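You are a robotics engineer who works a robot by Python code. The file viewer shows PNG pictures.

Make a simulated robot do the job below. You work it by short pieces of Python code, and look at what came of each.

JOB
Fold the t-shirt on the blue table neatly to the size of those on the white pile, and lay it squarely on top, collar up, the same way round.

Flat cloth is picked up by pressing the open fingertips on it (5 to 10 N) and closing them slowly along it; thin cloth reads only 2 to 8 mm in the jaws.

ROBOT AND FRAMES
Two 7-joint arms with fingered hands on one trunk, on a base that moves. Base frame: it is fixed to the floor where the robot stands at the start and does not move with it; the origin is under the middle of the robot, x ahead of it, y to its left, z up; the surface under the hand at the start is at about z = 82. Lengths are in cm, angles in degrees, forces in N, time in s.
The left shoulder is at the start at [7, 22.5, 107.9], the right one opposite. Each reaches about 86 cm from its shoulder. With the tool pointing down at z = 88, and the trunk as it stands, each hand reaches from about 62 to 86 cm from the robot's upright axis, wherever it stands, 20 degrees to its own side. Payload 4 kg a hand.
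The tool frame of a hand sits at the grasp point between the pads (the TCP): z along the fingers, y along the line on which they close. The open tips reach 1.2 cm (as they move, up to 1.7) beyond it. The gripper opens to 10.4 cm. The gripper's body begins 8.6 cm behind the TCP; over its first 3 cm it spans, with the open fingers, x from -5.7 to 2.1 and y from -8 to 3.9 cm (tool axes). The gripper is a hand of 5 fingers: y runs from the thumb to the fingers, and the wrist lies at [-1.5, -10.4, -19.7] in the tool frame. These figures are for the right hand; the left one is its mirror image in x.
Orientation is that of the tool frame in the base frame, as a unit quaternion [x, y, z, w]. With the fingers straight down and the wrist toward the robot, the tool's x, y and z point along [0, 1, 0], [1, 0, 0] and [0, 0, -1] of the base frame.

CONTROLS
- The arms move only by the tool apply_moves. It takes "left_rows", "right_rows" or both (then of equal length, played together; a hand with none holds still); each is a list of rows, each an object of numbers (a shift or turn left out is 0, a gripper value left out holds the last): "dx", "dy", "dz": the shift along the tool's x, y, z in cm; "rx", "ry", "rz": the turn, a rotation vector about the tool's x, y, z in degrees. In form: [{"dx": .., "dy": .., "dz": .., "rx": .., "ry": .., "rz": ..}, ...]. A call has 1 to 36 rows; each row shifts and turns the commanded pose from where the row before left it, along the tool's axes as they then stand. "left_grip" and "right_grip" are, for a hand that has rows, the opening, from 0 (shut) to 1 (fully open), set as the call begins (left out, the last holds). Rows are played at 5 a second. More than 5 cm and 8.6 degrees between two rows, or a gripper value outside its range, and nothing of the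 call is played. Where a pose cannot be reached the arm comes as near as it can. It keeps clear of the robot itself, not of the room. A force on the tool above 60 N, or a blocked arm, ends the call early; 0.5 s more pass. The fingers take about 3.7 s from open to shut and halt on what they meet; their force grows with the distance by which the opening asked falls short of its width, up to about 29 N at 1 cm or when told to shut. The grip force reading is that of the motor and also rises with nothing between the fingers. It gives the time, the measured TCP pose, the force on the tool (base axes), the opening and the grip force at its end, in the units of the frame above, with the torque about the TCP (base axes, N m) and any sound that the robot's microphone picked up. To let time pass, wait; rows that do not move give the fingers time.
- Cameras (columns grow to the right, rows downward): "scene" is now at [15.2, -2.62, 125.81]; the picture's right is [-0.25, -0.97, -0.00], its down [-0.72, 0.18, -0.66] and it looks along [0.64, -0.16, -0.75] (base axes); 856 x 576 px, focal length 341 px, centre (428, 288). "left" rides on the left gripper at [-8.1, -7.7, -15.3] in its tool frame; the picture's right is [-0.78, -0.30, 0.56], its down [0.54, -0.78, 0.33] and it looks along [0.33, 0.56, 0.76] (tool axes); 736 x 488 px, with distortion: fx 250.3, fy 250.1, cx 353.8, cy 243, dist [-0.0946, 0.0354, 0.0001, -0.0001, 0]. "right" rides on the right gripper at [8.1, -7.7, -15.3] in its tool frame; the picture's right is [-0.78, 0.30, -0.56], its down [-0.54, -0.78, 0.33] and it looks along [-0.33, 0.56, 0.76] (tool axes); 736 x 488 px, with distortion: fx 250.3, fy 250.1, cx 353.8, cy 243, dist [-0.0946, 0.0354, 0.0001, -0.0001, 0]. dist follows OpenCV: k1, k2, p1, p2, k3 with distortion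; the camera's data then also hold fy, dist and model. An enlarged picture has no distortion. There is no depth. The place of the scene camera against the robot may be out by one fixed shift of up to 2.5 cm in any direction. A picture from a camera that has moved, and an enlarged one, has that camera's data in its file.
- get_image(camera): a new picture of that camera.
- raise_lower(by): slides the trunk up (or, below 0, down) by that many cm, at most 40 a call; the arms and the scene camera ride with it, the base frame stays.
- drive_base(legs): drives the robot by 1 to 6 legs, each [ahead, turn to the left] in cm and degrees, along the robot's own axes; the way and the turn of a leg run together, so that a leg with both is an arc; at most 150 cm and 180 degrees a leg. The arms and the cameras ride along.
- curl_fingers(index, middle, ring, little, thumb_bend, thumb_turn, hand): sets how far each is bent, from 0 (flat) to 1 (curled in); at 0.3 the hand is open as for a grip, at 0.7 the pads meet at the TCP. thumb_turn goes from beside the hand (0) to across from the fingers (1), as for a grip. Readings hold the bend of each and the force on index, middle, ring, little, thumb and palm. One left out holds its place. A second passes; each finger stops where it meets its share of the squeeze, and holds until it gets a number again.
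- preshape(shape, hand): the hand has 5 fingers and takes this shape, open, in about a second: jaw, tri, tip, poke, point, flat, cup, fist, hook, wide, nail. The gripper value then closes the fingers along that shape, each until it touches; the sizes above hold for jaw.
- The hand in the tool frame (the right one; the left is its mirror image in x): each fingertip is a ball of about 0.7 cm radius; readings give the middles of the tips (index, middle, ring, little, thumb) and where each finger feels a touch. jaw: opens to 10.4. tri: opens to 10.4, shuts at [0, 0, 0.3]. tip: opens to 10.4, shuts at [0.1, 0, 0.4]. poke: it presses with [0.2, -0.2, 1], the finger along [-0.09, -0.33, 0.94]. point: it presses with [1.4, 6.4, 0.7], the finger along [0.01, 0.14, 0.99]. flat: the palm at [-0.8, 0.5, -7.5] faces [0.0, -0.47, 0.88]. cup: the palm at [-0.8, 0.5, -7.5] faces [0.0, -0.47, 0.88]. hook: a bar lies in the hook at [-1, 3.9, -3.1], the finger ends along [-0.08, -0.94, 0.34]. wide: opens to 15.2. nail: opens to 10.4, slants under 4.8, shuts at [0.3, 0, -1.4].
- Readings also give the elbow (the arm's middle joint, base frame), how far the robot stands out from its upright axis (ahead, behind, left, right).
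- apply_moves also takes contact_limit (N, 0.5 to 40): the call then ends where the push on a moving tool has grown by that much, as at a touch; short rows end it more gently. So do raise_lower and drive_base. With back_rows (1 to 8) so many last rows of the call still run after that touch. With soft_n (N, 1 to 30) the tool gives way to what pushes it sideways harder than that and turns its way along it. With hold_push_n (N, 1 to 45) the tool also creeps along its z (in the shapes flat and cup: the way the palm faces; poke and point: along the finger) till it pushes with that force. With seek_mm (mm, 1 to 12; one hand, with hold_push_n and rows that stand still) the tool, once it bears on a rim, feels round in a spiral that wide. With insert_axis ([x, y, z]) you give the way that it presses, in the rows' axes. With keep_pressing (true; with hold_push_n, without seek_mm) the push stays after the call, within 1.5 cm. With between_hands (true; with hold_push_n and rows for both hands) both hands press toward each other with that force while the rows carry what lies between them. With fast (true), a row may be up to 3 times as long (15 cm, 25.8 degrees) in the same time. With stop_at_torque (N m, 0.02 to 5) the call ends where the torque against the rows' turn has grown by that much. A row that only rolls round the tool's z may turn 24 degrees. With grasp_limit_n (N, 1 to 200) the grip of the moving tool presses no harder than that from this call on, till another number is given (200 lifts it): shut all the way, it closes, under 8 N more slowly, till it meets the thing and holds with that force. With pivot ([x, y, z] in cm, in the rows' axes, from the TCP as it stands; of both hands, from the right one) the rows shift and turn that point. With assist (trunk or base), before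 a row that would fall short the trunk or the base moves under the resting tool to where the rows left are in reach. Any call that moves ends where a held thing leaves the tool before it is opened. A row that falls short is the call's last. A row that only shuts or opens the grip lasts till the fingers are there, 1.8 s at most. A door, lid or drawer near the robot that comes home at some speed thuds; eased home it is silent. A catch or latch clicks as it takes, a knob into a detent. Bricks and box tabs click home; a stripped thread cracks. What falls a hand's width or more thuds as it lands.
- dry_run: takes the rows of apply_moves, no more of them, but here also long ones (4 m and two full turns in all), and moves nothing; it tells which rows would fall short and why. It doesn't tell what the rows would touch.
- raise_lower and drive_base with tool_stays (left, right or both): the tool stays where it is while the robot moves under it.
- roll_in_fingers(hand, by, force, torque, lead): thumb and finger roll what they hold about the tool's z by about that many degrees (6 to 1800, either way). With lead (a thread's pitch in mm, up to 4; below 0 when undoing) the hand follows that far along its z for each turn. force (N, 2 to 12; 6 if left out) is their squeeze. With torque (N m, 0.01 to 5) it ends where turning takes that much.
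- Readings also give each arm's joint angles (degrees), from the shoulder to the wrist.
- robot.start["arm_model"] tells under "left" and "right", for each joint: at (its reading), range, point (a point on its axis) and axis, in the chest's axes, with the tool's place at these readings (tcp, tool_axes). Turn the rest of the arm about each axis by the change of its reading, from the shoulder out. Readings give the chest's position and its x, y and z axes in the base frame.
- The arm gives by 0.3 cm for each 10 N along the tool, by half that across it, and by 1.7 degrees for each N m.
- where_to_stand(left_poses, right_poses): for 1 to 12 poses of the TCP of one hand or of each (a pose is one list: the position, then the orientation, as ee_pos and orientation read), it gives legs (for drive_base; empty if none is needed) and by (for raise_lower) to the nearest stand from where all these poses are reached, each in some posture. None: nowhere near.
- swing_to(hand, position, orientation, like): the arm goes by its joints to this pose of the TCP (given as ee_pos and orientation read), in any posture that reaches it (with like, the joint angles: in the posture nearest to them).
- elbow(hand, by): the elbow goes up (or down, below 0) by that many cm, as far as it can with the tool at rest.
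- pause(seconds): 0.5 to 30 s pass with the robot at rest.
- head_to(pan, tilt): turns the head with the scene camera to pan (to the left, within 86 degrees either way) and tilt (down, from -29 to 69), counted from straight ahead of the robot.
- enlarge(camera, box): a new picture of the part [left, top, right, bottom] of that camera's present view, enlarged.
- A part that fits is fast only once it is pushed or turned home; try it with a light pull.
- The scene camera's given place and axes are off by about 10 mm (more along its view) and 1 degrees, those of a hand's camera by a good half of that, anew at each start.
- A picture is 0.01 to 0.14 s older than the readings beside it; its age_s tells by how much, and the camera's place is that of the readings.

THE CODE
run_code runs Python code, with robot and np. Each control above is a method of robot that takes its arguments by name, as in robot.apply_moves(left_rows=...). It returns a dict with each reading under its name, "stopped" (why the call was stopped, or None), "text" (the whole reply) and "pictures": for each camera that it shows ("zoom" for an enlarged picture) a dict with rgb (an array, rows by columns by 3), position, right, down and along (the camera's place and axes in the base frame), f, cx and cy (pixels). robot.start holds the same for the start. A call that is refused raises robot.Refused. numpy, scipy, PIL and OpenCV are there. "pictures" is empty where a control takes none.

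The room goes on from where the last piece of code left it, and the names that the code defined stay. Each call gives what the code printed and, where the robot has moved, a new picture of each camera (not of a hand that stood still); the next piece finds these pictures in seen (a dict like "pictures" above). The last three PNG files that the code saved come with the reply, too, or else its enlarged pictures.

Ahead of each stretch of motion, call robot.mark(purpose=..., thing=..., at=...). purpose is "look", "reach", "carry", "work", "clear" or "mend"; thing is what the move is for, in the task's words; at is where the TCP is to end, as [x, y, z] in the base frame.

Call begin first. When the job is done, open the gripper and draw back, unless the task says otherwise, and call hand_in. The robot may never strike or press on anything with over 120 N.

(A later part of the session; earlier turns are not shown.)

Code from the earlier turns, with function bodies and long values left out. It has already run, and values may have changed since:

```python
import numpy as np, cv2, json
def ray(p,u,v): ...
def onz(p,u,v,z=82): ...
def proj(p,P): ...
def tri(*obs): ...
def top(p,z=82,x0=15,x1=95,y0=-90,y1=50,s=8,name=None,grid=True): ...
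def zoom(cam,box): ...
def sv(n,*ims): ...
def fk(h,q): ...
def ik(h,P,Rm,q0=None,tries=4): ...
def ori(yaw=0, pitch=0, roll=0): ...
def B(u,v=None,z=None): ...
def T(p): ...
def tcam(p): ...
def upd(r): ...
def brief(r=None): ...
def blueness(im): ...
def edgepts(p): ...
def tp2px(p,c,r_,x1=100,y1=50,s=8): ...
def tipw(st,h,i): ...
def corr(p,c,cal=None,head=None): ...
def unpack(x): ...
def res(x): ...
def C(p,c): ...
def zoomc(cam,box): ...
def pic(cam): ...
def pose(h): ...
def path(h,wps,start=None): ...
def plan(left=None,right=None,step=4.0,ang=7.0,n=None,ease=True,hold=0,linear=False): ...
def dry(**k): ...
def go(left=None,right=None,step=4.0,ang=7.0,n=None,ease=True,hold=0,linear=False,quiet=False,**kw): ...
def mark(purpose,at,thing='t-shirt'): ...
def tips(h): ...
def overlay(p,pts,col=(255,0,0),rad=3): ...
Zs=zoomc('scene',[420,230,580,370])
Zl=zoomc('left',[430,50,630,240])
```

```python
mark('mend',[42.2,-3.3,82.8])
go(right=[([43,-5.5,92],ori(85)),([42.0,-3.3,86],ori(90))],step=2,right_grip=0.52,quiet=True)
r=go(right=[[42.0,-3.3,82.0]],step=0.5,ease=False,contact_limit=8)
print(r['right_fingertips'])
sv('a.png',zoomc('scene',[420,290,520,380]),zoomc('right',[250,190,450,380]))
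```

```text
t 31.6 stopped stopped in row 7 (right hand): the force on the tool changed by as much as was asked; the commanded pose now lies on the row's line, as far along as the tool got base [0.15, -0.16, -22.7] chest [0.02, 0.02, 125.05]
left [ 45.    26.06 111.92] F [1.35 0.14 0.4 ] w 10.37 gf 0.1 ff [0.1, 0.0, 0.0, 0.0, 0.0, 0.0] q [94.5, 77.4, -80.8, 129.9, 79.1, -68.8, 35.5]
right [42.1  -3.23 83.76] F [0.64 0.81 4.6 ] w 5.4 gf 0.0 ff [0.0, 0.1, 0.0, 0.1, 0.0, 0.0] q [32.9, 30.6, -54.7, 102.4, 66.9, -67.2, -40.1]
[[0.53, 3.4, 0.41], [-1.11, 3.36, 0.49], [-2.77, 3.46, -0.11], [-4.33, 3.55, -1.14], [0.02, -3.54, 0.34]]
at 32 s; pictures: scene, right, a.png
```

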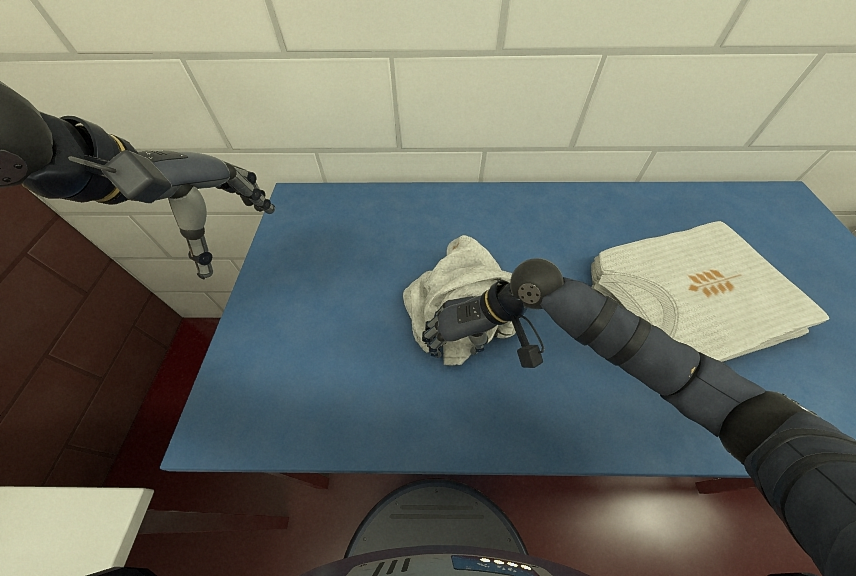

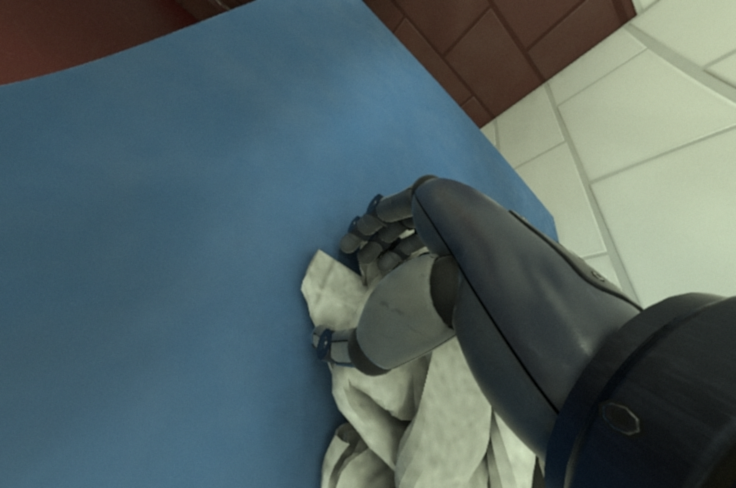

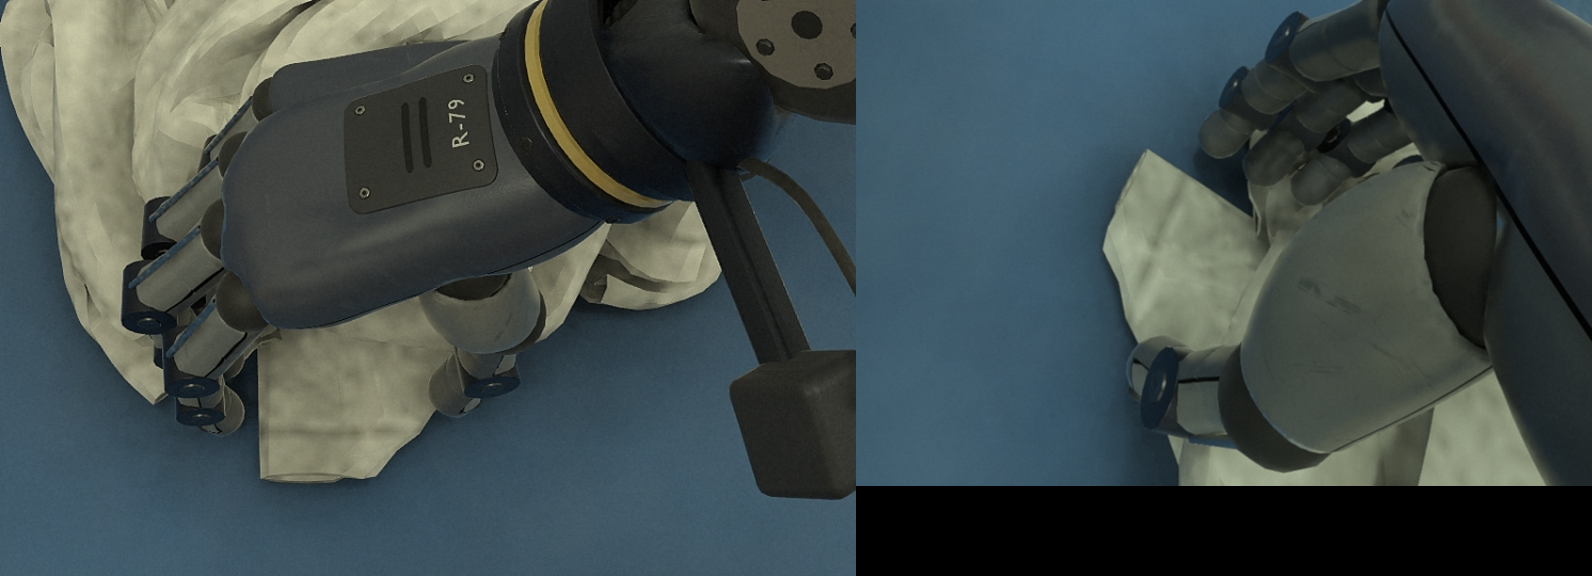

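```python
go(right=[([41.3,-3.2,84.0],ori(90,0,-8))],step=0.6,ang=4,ease=False,quiet=True)
r=go(right=[[41.3,-3.2,82.0]],step=0.4,ease=False,contact_limit=8)
print(tips('right'))
sv('a.png',zoomc('scene',[420,290,520,380]),zoomc('right',[250,190,450,380]))
```

```text
t 33.9 stopped stopped in row 4 (right hand): the force on the tool changed by as much as was asked; the commanded pose now lies on the row's line, as far along as the tool got base [0.15, -0.16, -22.7] chest [-0.01, 0.02, 125.05]
left [ 44.96  26.06 111.95] F [ 0.72  0.09 -0.1 ] w 10.37 gf 0.0 ff [0.1, 0.0, 0.0, 0.0, 0.0, 0.0] q [94.5, 77.4, -80.8, 129.9, 79.1, -68.8, 35.5]
right [41.24 -3.17 83.29] F [1.25 1.93 0.  ] w 5.36 gf 0.0 ff [0.0, 0.0, 0.0, 0.0, 0.1, 0.1] q [29.4, 32.9, -56.0, 108.6, 57.9, -62.3, -38.4]
[[40.68  0.25 82.85]
 [42.4   0.2  82.96]
 [44.05  0.33 83.61]
 [45.36  0.39 85.02]
 [41.27 -6.71 82.95]]
at 34 s; pictures: scene, right, a.png
```

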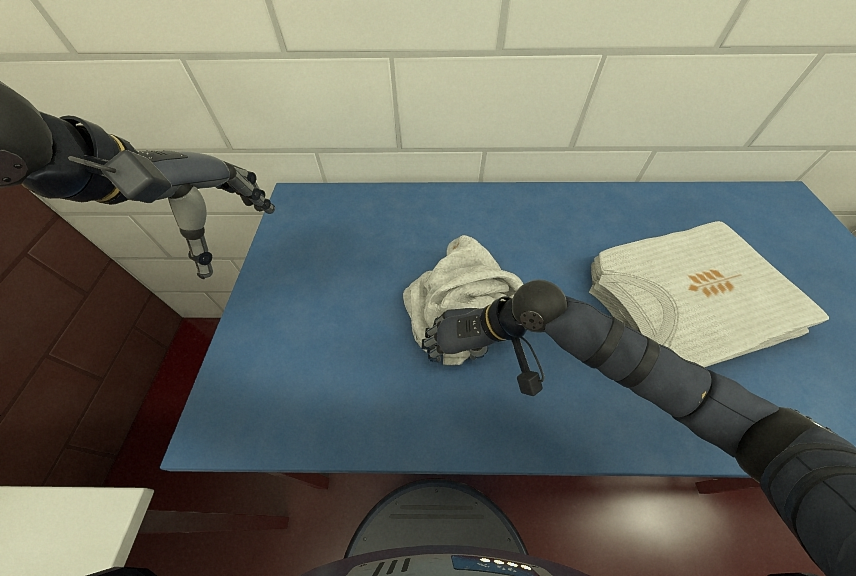

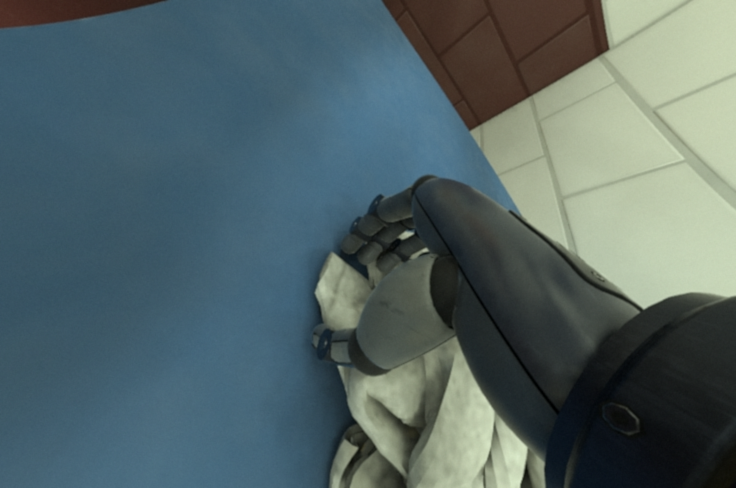

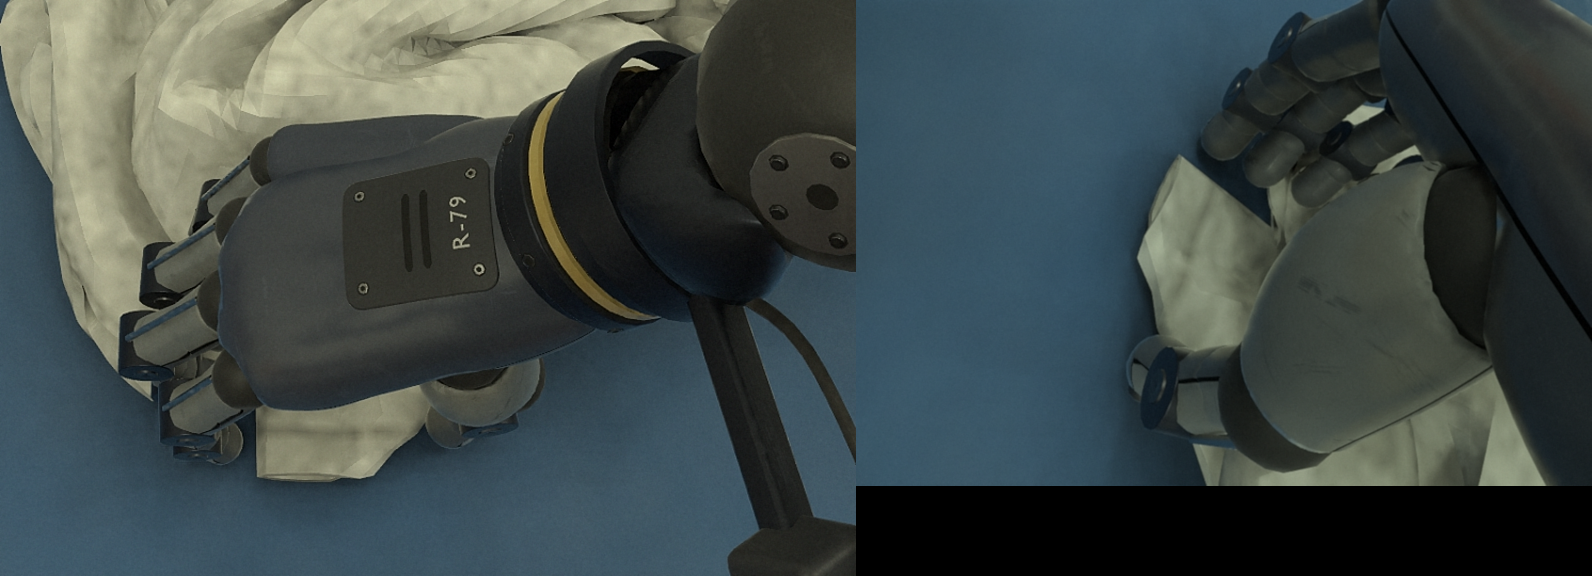

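```python
ZT=82.0
r=upd(robot.apply_moves(right_rows=[{'dx':0}]*4,hold_push_n=6));brief(r)
r=upd(robot.apply_moves(right_rows=[{'dx':0}]*10,right_grip=0.0,hold_push_n=6));brief(r)
print(r['right_fingertips'],r['text'][-300:])
sv('a.png',zoomc('scene',[420,290,520,380]),zoomc('right',[250,190,450,380]))
```

```text
t 35.1 stopped None base [0.15, -0.16, -22.7] chest [-0.06, 0.02, 125.06]
left [ 44.93  26.04 111.97] F [ 0.4  0.6 -1. ] w 10.37 gf 0.0 ff [0.1, 0.1, 0.1, 0.0, 0.1, 0.1] q [94.5, 77.4, -80.8, 129.9, 79.1, -68.8, 35.5]
right [41.23 -3.17 83.3 ] F [1.95 1.04 6.9 ] w 5.36 gf 0.1 ff [6.6, 0.0, 0.0, 0.0, 0.0, 0.0] q [29.6, 32.8, -56.0, 108.3, 58.5, -62.4, -38.5]
t 40.5 stopped None base [0.15, -0.16, -22.7] chest [-0.01, 0.01, 125.06]
left [ 44.97  26.04 111.96] F [ 0.58 -0.08 -0.6 ] w 10.37 gf 0.0 ff [0.1, 0.0, 0.1, 0.0, 0.1, 0.0] q [94.5, 77.4, -80.8, 129.9, 79.1, -68.8, 35.5]
right [41.3  -3.22 83.38] F [4.43 0.56 7.6 ] w 0.0 gf 29.2 ff [2.8, 0.1, 0.0, 0.1, 0.1, 0.0] q [29.8, 32.7, -56.1, 108.4, 58.0, -63.0, -38.1]
[[0.71, 0.65, 0.52], [-1.24, -0.05, 0.51], [-2.73, -0.08, 0.07], [-4.18, 0.25, -1.36], [0.08, -0.64, 0.25]] of: [120.0, -190.0]
trunk travel left (down, up): [-74.6, 19.4]
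robot x, y, heading: [0.15, -0.16, -22.7]
stands out: [53.0, 27.0, 61.0, 46.0]
chest position: [-0.01, 0.01, 125.06]
chest axes: [[0.9231, -0.3847, 0.0002], [0.3847, 0.9231, -0.0001], [-0.0002, 0.0001, 1.0]]
head pan, tilt: [-0.1, 54.9]
at 41 s; pictures: scene, right, a.png
```

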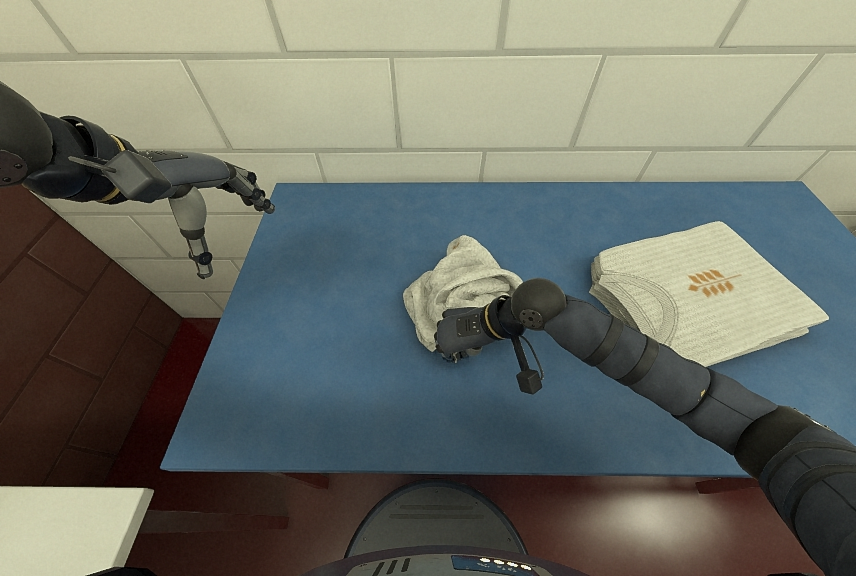

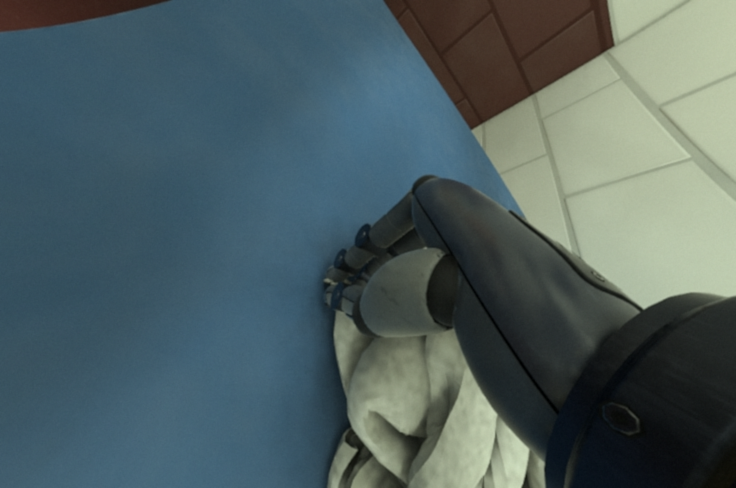

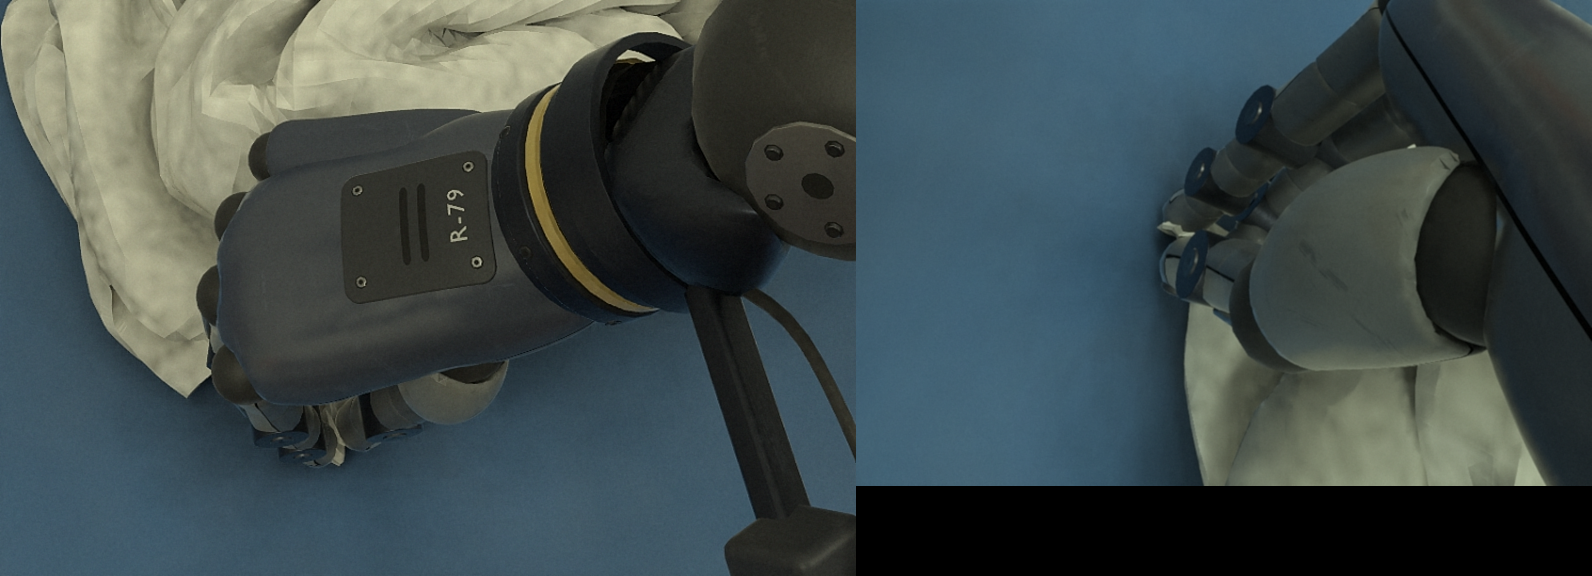

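```python
mark('work',[52,-8,118])
dry(right=[([42,-3.4,90],None),([48,-6,105],ori(75,15,-4)),([52,-8,118],ori(60,35,0))])
r=go(right=[([42,-3.4,90],None),([48,-6,105],ori(75,15,-4)),([52,-8,118],ori(60,35,0))],step=2.5)
print(r['right_fingertips'])
```

```text
12 rows: every row is in reach
right fingertips at the last pose, as now bent (base frame): [[44.9, -26.5, 117.7], [45.7, -28.3, 117.4], [46.3, -29.7, 117.6], [46.8, -31.2, 119.0], [44.4, -27.7, 117.1]]
t 44.4 stopped None base [0.15, -0.16, -22.7] chest [0.03, 0.0, 125.06]
left [ 45.02  26.05 111.93] F [ 0.39 -0.16 -0.7 ] w 10.37 gf 0.1 ff [0.0, 0.1, 0.0, 0.0, 0.0, 0.0] q [94.5, 77.4, -80.8, 129.9, 79.1, -68.8, 35.5]
right [ 51.91  -8.07 117.77] F [ 1.43 -0.05 -2.1 ] w 0.0 gf 13.2 ff [0.0, 0.0, 0.0, 0.0, 0.0, 0.0] q [44.2, 39.2, -22.8, 118.1, 79.3, -61.1, -8.2]
[[0.73, 0.56, 0.44], [-1.24, -0.05, 0.51], [-2.73, -0.08, 0.07], [-4.18, 0.25, -1.36], [0.1, -0.81, 0.37]]
at 45 s; pictures: scene, right
```

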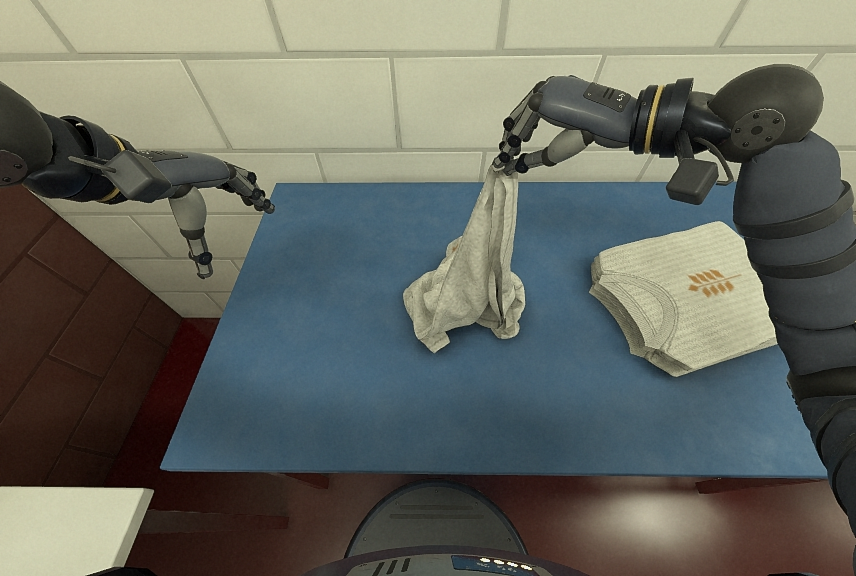

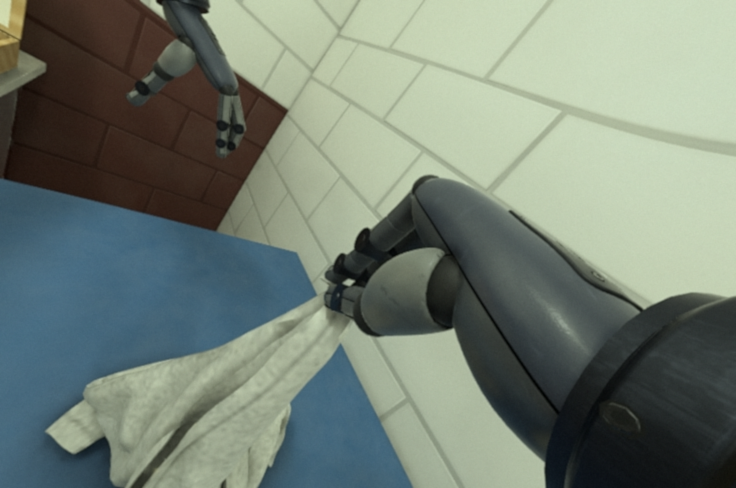

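```python
sv('a.png',zoomc('scene',[380,140,560,370]));sv('b.png',zoomc('left',[420,0,700,260]),zoomc('right',[30,260,380,488]))
```

```text
at 45 s; pictures: a.png, b.png
```

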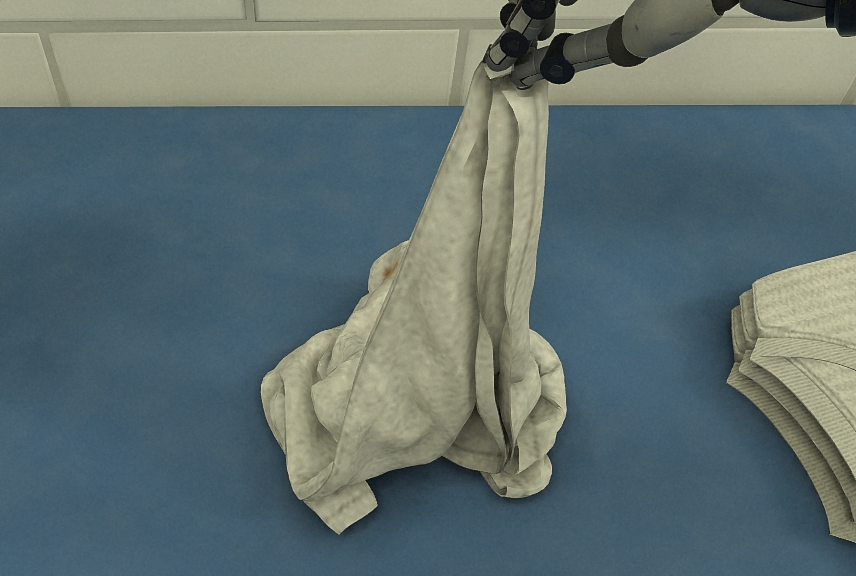

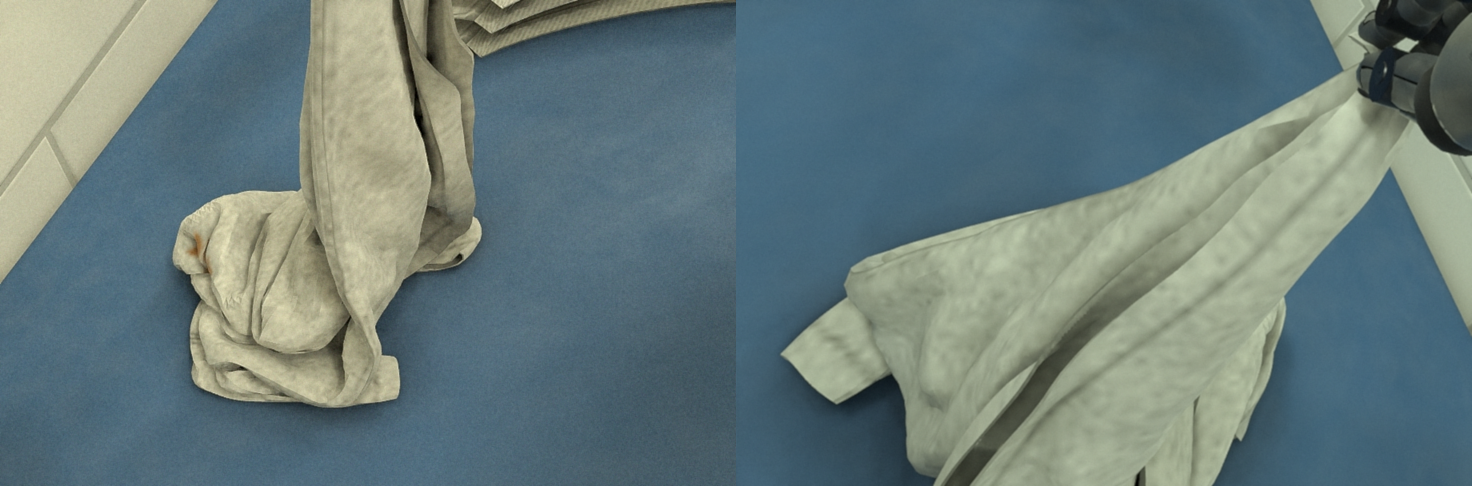

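```python
mark('work',[62,-14,127])
r=go(right=[([62,-14,127],ori(45,45,0))],step=2)
sv('a.png',zoomc('scene',[380,150,580,370]));sv('b.png',zoomc('left',[420,0,700,260]))
```

```text
t 47.7 stopped None base [0.15, -0.16, -22.7] chest [0.03, -0.02, 125.06]
left [ 45.02  26.03 111.94] F [ 0.26 -0.11 -0.9 ] w 10.37 gf 0.1 ff [0.1, 0.0, 0.0, 0.1, 0.1, 0.0] q [94.5, 77.4, -80.8, 129.9, 79.1, -68.8, 35.5]
right [ 62.05 -13.89 127.07] F [ 0.82  2.19 -1.6 ] w 0.0 gf 29.2 ff [0.0, 0.0, 0.0, 0.0, 0.0, 0.0] q [54.5, 36.7, -19.3, 104.2, 72.8, -56.7, -6.0]
at 49 s; pictures: scene, right, a.png, b.png
```

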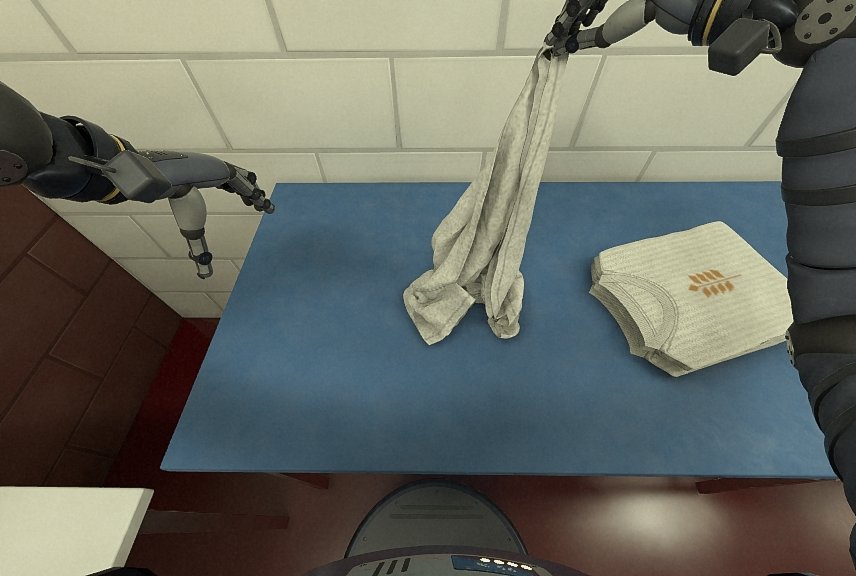

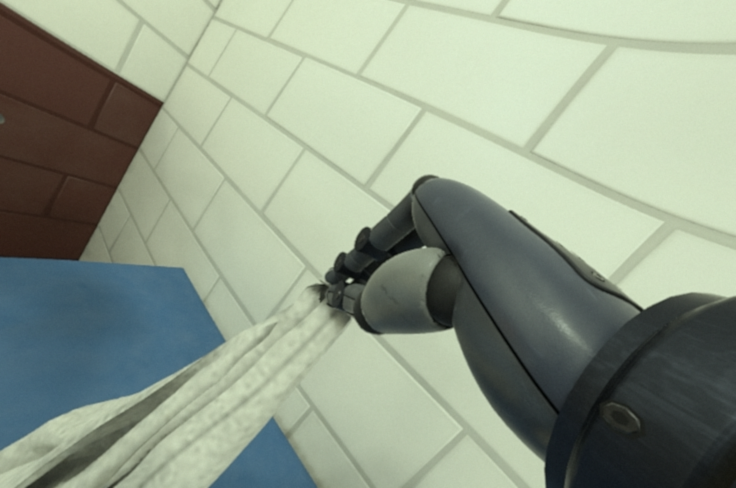

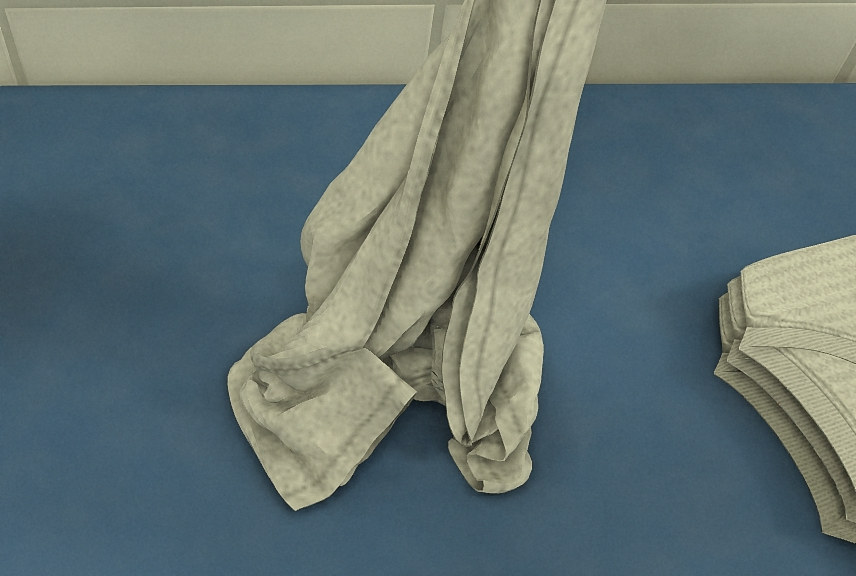

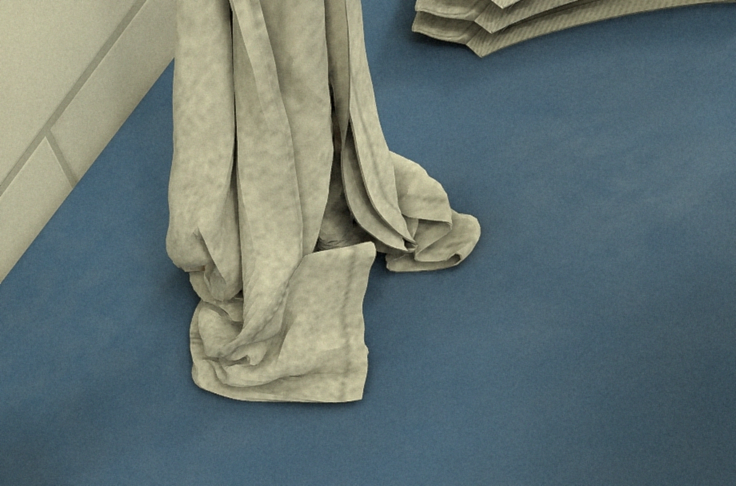

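```python
Zs=zoomc('scene',[455,270,555,350]);Zl=zoomc('left',[540,70,660,160])
sv('a.png',Zs,Zl)
```

```text
at 49 s; pictures: a.png
```

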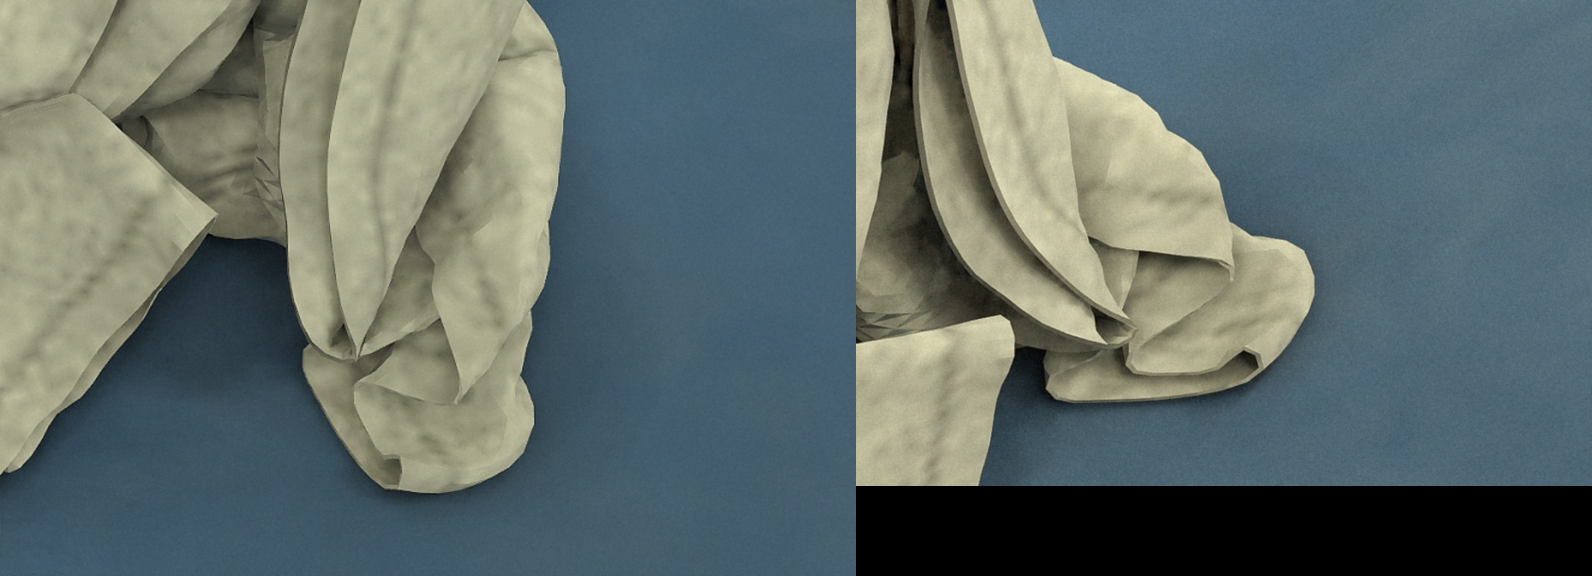

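```python
print(tri((Zs,358,357),(Zl,1135-856,333)))
mark('work',[60,-13,145])
dry(right=[([60,-13,145],ori(45,60,0))])
r=go(right=[([60,-13,145],ori(45,60,0))],step=2)
sv('a.png',zoomc('scene',[380,130,600,350]));sv('b.png',zoomc('left',[400,0,700,260]))
```

```text
(array([ 48.6 , -11.12,  84.79]), [0.02, 0.02])
7 rows: every row is in reach
right fingertips at the last pose, as now bent (base frame): [[50.6, -34.3, 145.1], [51.1, -36.1, 144.8], [51.3, -37.7, 144.9], [50.9, -39.5, 145.8], [50.2, -35.1, 144.2]]
t 51.5 stopped None base [0.15, -0.16, -22.7] chest [0.04, -0.01, 125.07]
left [ 45.03  26.04 111.93] F [ 0.41  0.06 -0.8 ] w 10.37 gf 0.1 ff [0.0, 0.0, 0.1, 0.0, 0.0, 0.1] q [94.5, 77.4, -80.8, 129.9, 79.1, -68.8, 35.5]
right [ 60.   -13.02 145.04] F [ 1.13  0.15 -2.8 ] w 0.0 gf 28.6 ff [0.0, 0.0, 0.0, 0.0, 0.0, 0.1] q [72.0, 31.0, -15.9, 100.4, 70.4, -58.1, 2.3]
at 53 s; pictures: scene, right, a.png, b.png
```

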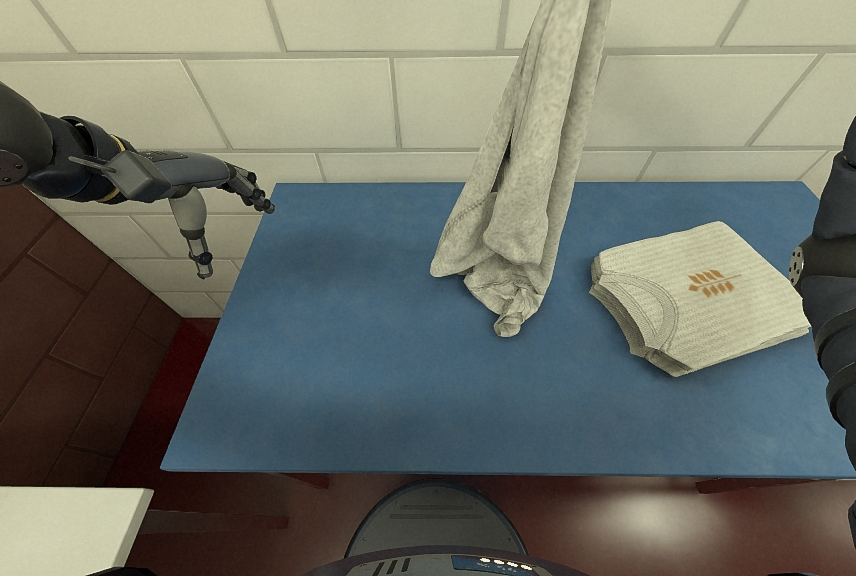

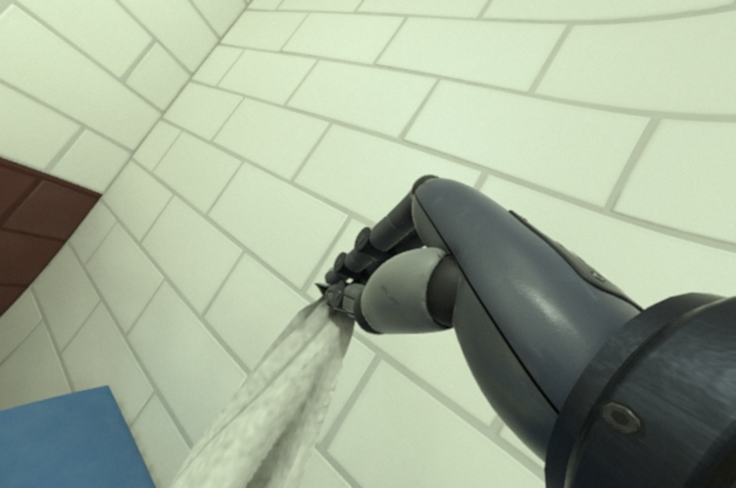

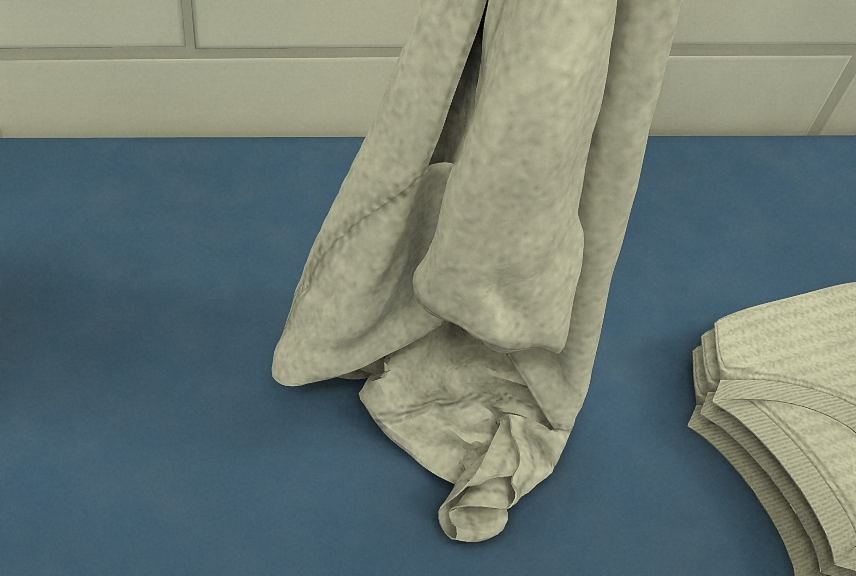

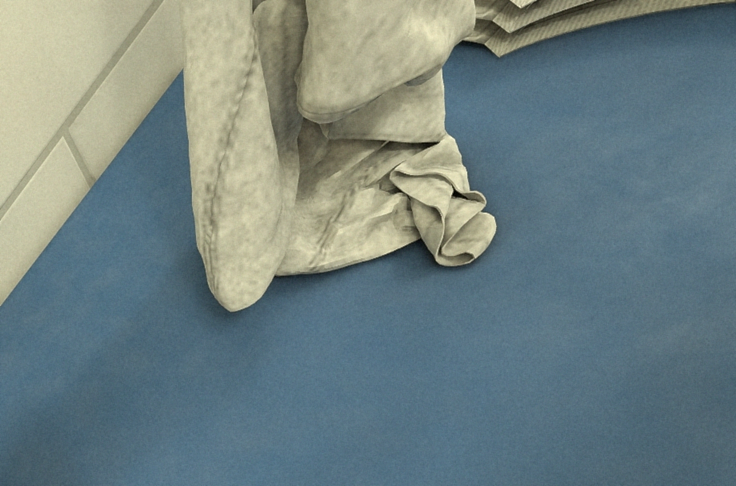

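```python
Zs=zoomc('scene',[440,0,660,300]);Zl=zoomc('left',[400,0,736,140]);Zs2=zoomc('scene',[460,170,580,290])
sv('a.png',Zs,Zs2);sv('b.png',Zl,pic('left'))
```

```text
at 53 s; pictures: a.png, b.png
```

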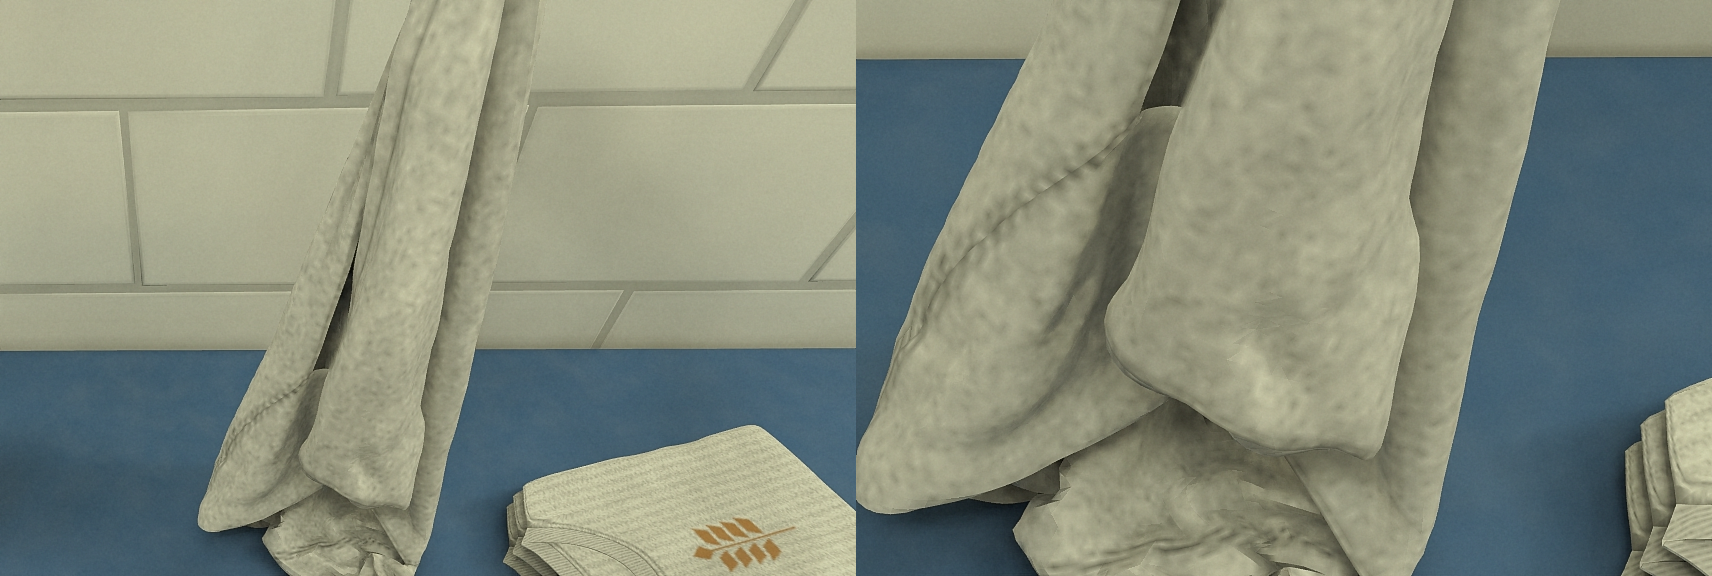

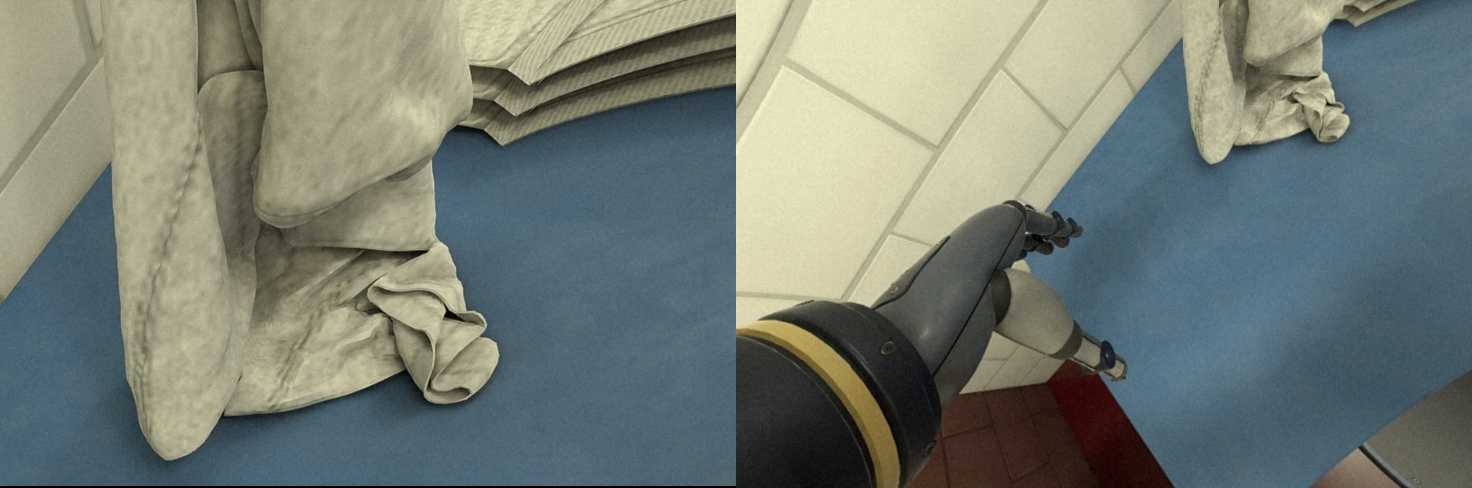

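```python
def epi(pa,uva,pb,col=(255,0,0),im=None,rng=(15,130)):
    o,d=ray(pa,*uva);im=pb['rgb'].copy() if im is None else im
    Pp=o+d*np.linspace(*rng,400)[:,None];uv=proj(pb,Pp)
    ok=(np.abs(uv)<3000).all(1)&(((Pp-pb['position'])@pb['along'])>1)
    cv2.polylines(im,[uv[ok].round().astype(np.int32)],False,col,1);return im
ia=Zs2['rgb'].copy();ib=Zl['rgb'].copy()
for uv,c in [((252,335),(255,0,0)),((290,385),(0,255,0)),((400,448),(0,0,255)),((524,457),(255,0,255)),((10,500),(0,255,255))]:
    cv2.circle(ia,uv,4,c,1);ib=epi(Zs2,uv,Zl,c,ib)
sv('a.png',ia,ib)
```

```text
at 53 s; pictures: a.png
```

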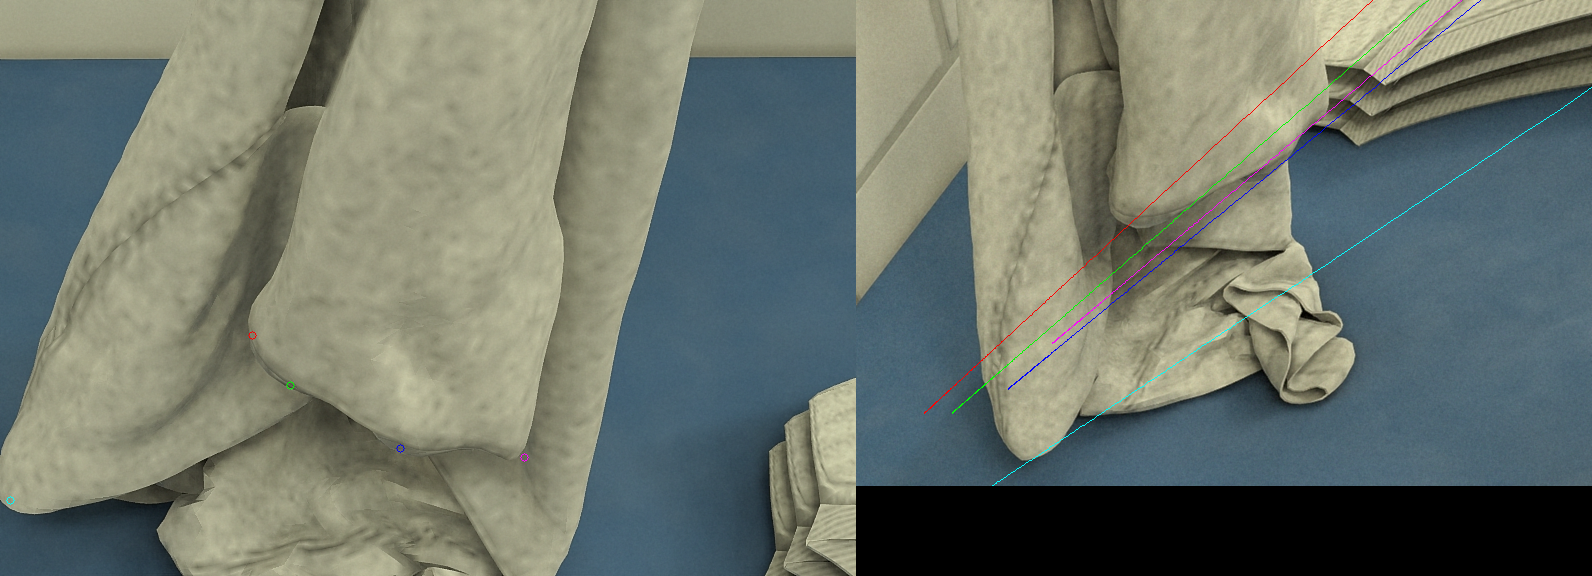

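```python
for a,b in [((252,335),(272,224)),((290,385),(335,205)),((400,448),(430,160)),((524,457),(445,137)),((10,500),(178,457)),((310,107),(235,72))]:
    print(tri((Zs2,*a),(Zl,*b)))
print(onz(Zl,280,408,82.5),onz(Zl,380,300,83),onz(Zl,225,412,82.5),onz(Zl,460,403,82.5))
```

```text
(array([56.3 , -7.64, 99.39]), [0.01, 0.01])
(array([53.58, -8.7 , 99.73]), [0.01, 0.01])
(array([ 51.41, -12.43,  98.9 ]), [0.01, 0.01])
(array([ 53.71, -18.01,  95.43]), [0.07, 0.07])
(array([57.84,  1.16, 87.36]), [0.01, 0.01])
(array([ 59.14,  -8.86, 106.87]), [0.38, 0.38])
[56.38 -7.95 82.5 ] [ 55.79 -18.08  83.  ] [59.99 -6.28 82.5 ] [ 46.48 -11.78  82.5 ]
at 53 s; pictures: none, as the robot has not moved
```

```python
mark('reach',[58,-1.8,90.5])
dry(left=[([54,16,104],ori(-8,0,-30)),([58,5,96],ori(0,0,-45)),([58,-1.8,90.5],ori(0,0,-45))])
r=go(left=[([54,16,104],ori(-8,0,-30)),([58,6,96.5],ori(0,0,-45))],step=3,left_grip=0.85)
Zs=zoomc('scene',[370,190,530,320]);Zl=zoomc('left',[280,120,560,400])
sv('a.png',overlay(Zs,[[58,-1.8,90.5]]),overlay(Zl,[[58,-1.8,90.5]]))
```

```text
13 rows: every row is in reach
left fingertips at the last pose, as now bent (base frame): [[57.9, -27.0, 90.8], [58.4, -26.0, 89.5], [59.1, -24.6, 88.6], [59.8, -22.3, 88.9], [47.3, -22.0, 90.4]]
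t 55.5 stopped None base [0.15, -0.16, -22.7] chest [0.05, -0.03, 125.05]
left [58.03  5.93 96.51] F [-0.11  1.04  0.6 ] w 8.82 gf 0.1 ff [0.0, 0.0, 0.0, 0.1, 0.1, 0.0] q [62.0, 46.2, -80.8, 101.8, 48.2, -29.5, 83.9]
right [ 60.06 -13.   144.97] F [ 0.46  0.19 -2.4 ] w 0.0 gf 28.5 ff [0.0, 0.0, 0.0, 0.1, 0.0, 0.1] q [72.0, 31.0, -15.9, 100.3, 70.4, -58.0, 2.2]
at 56 s; pictures: scene, left, a.png
```

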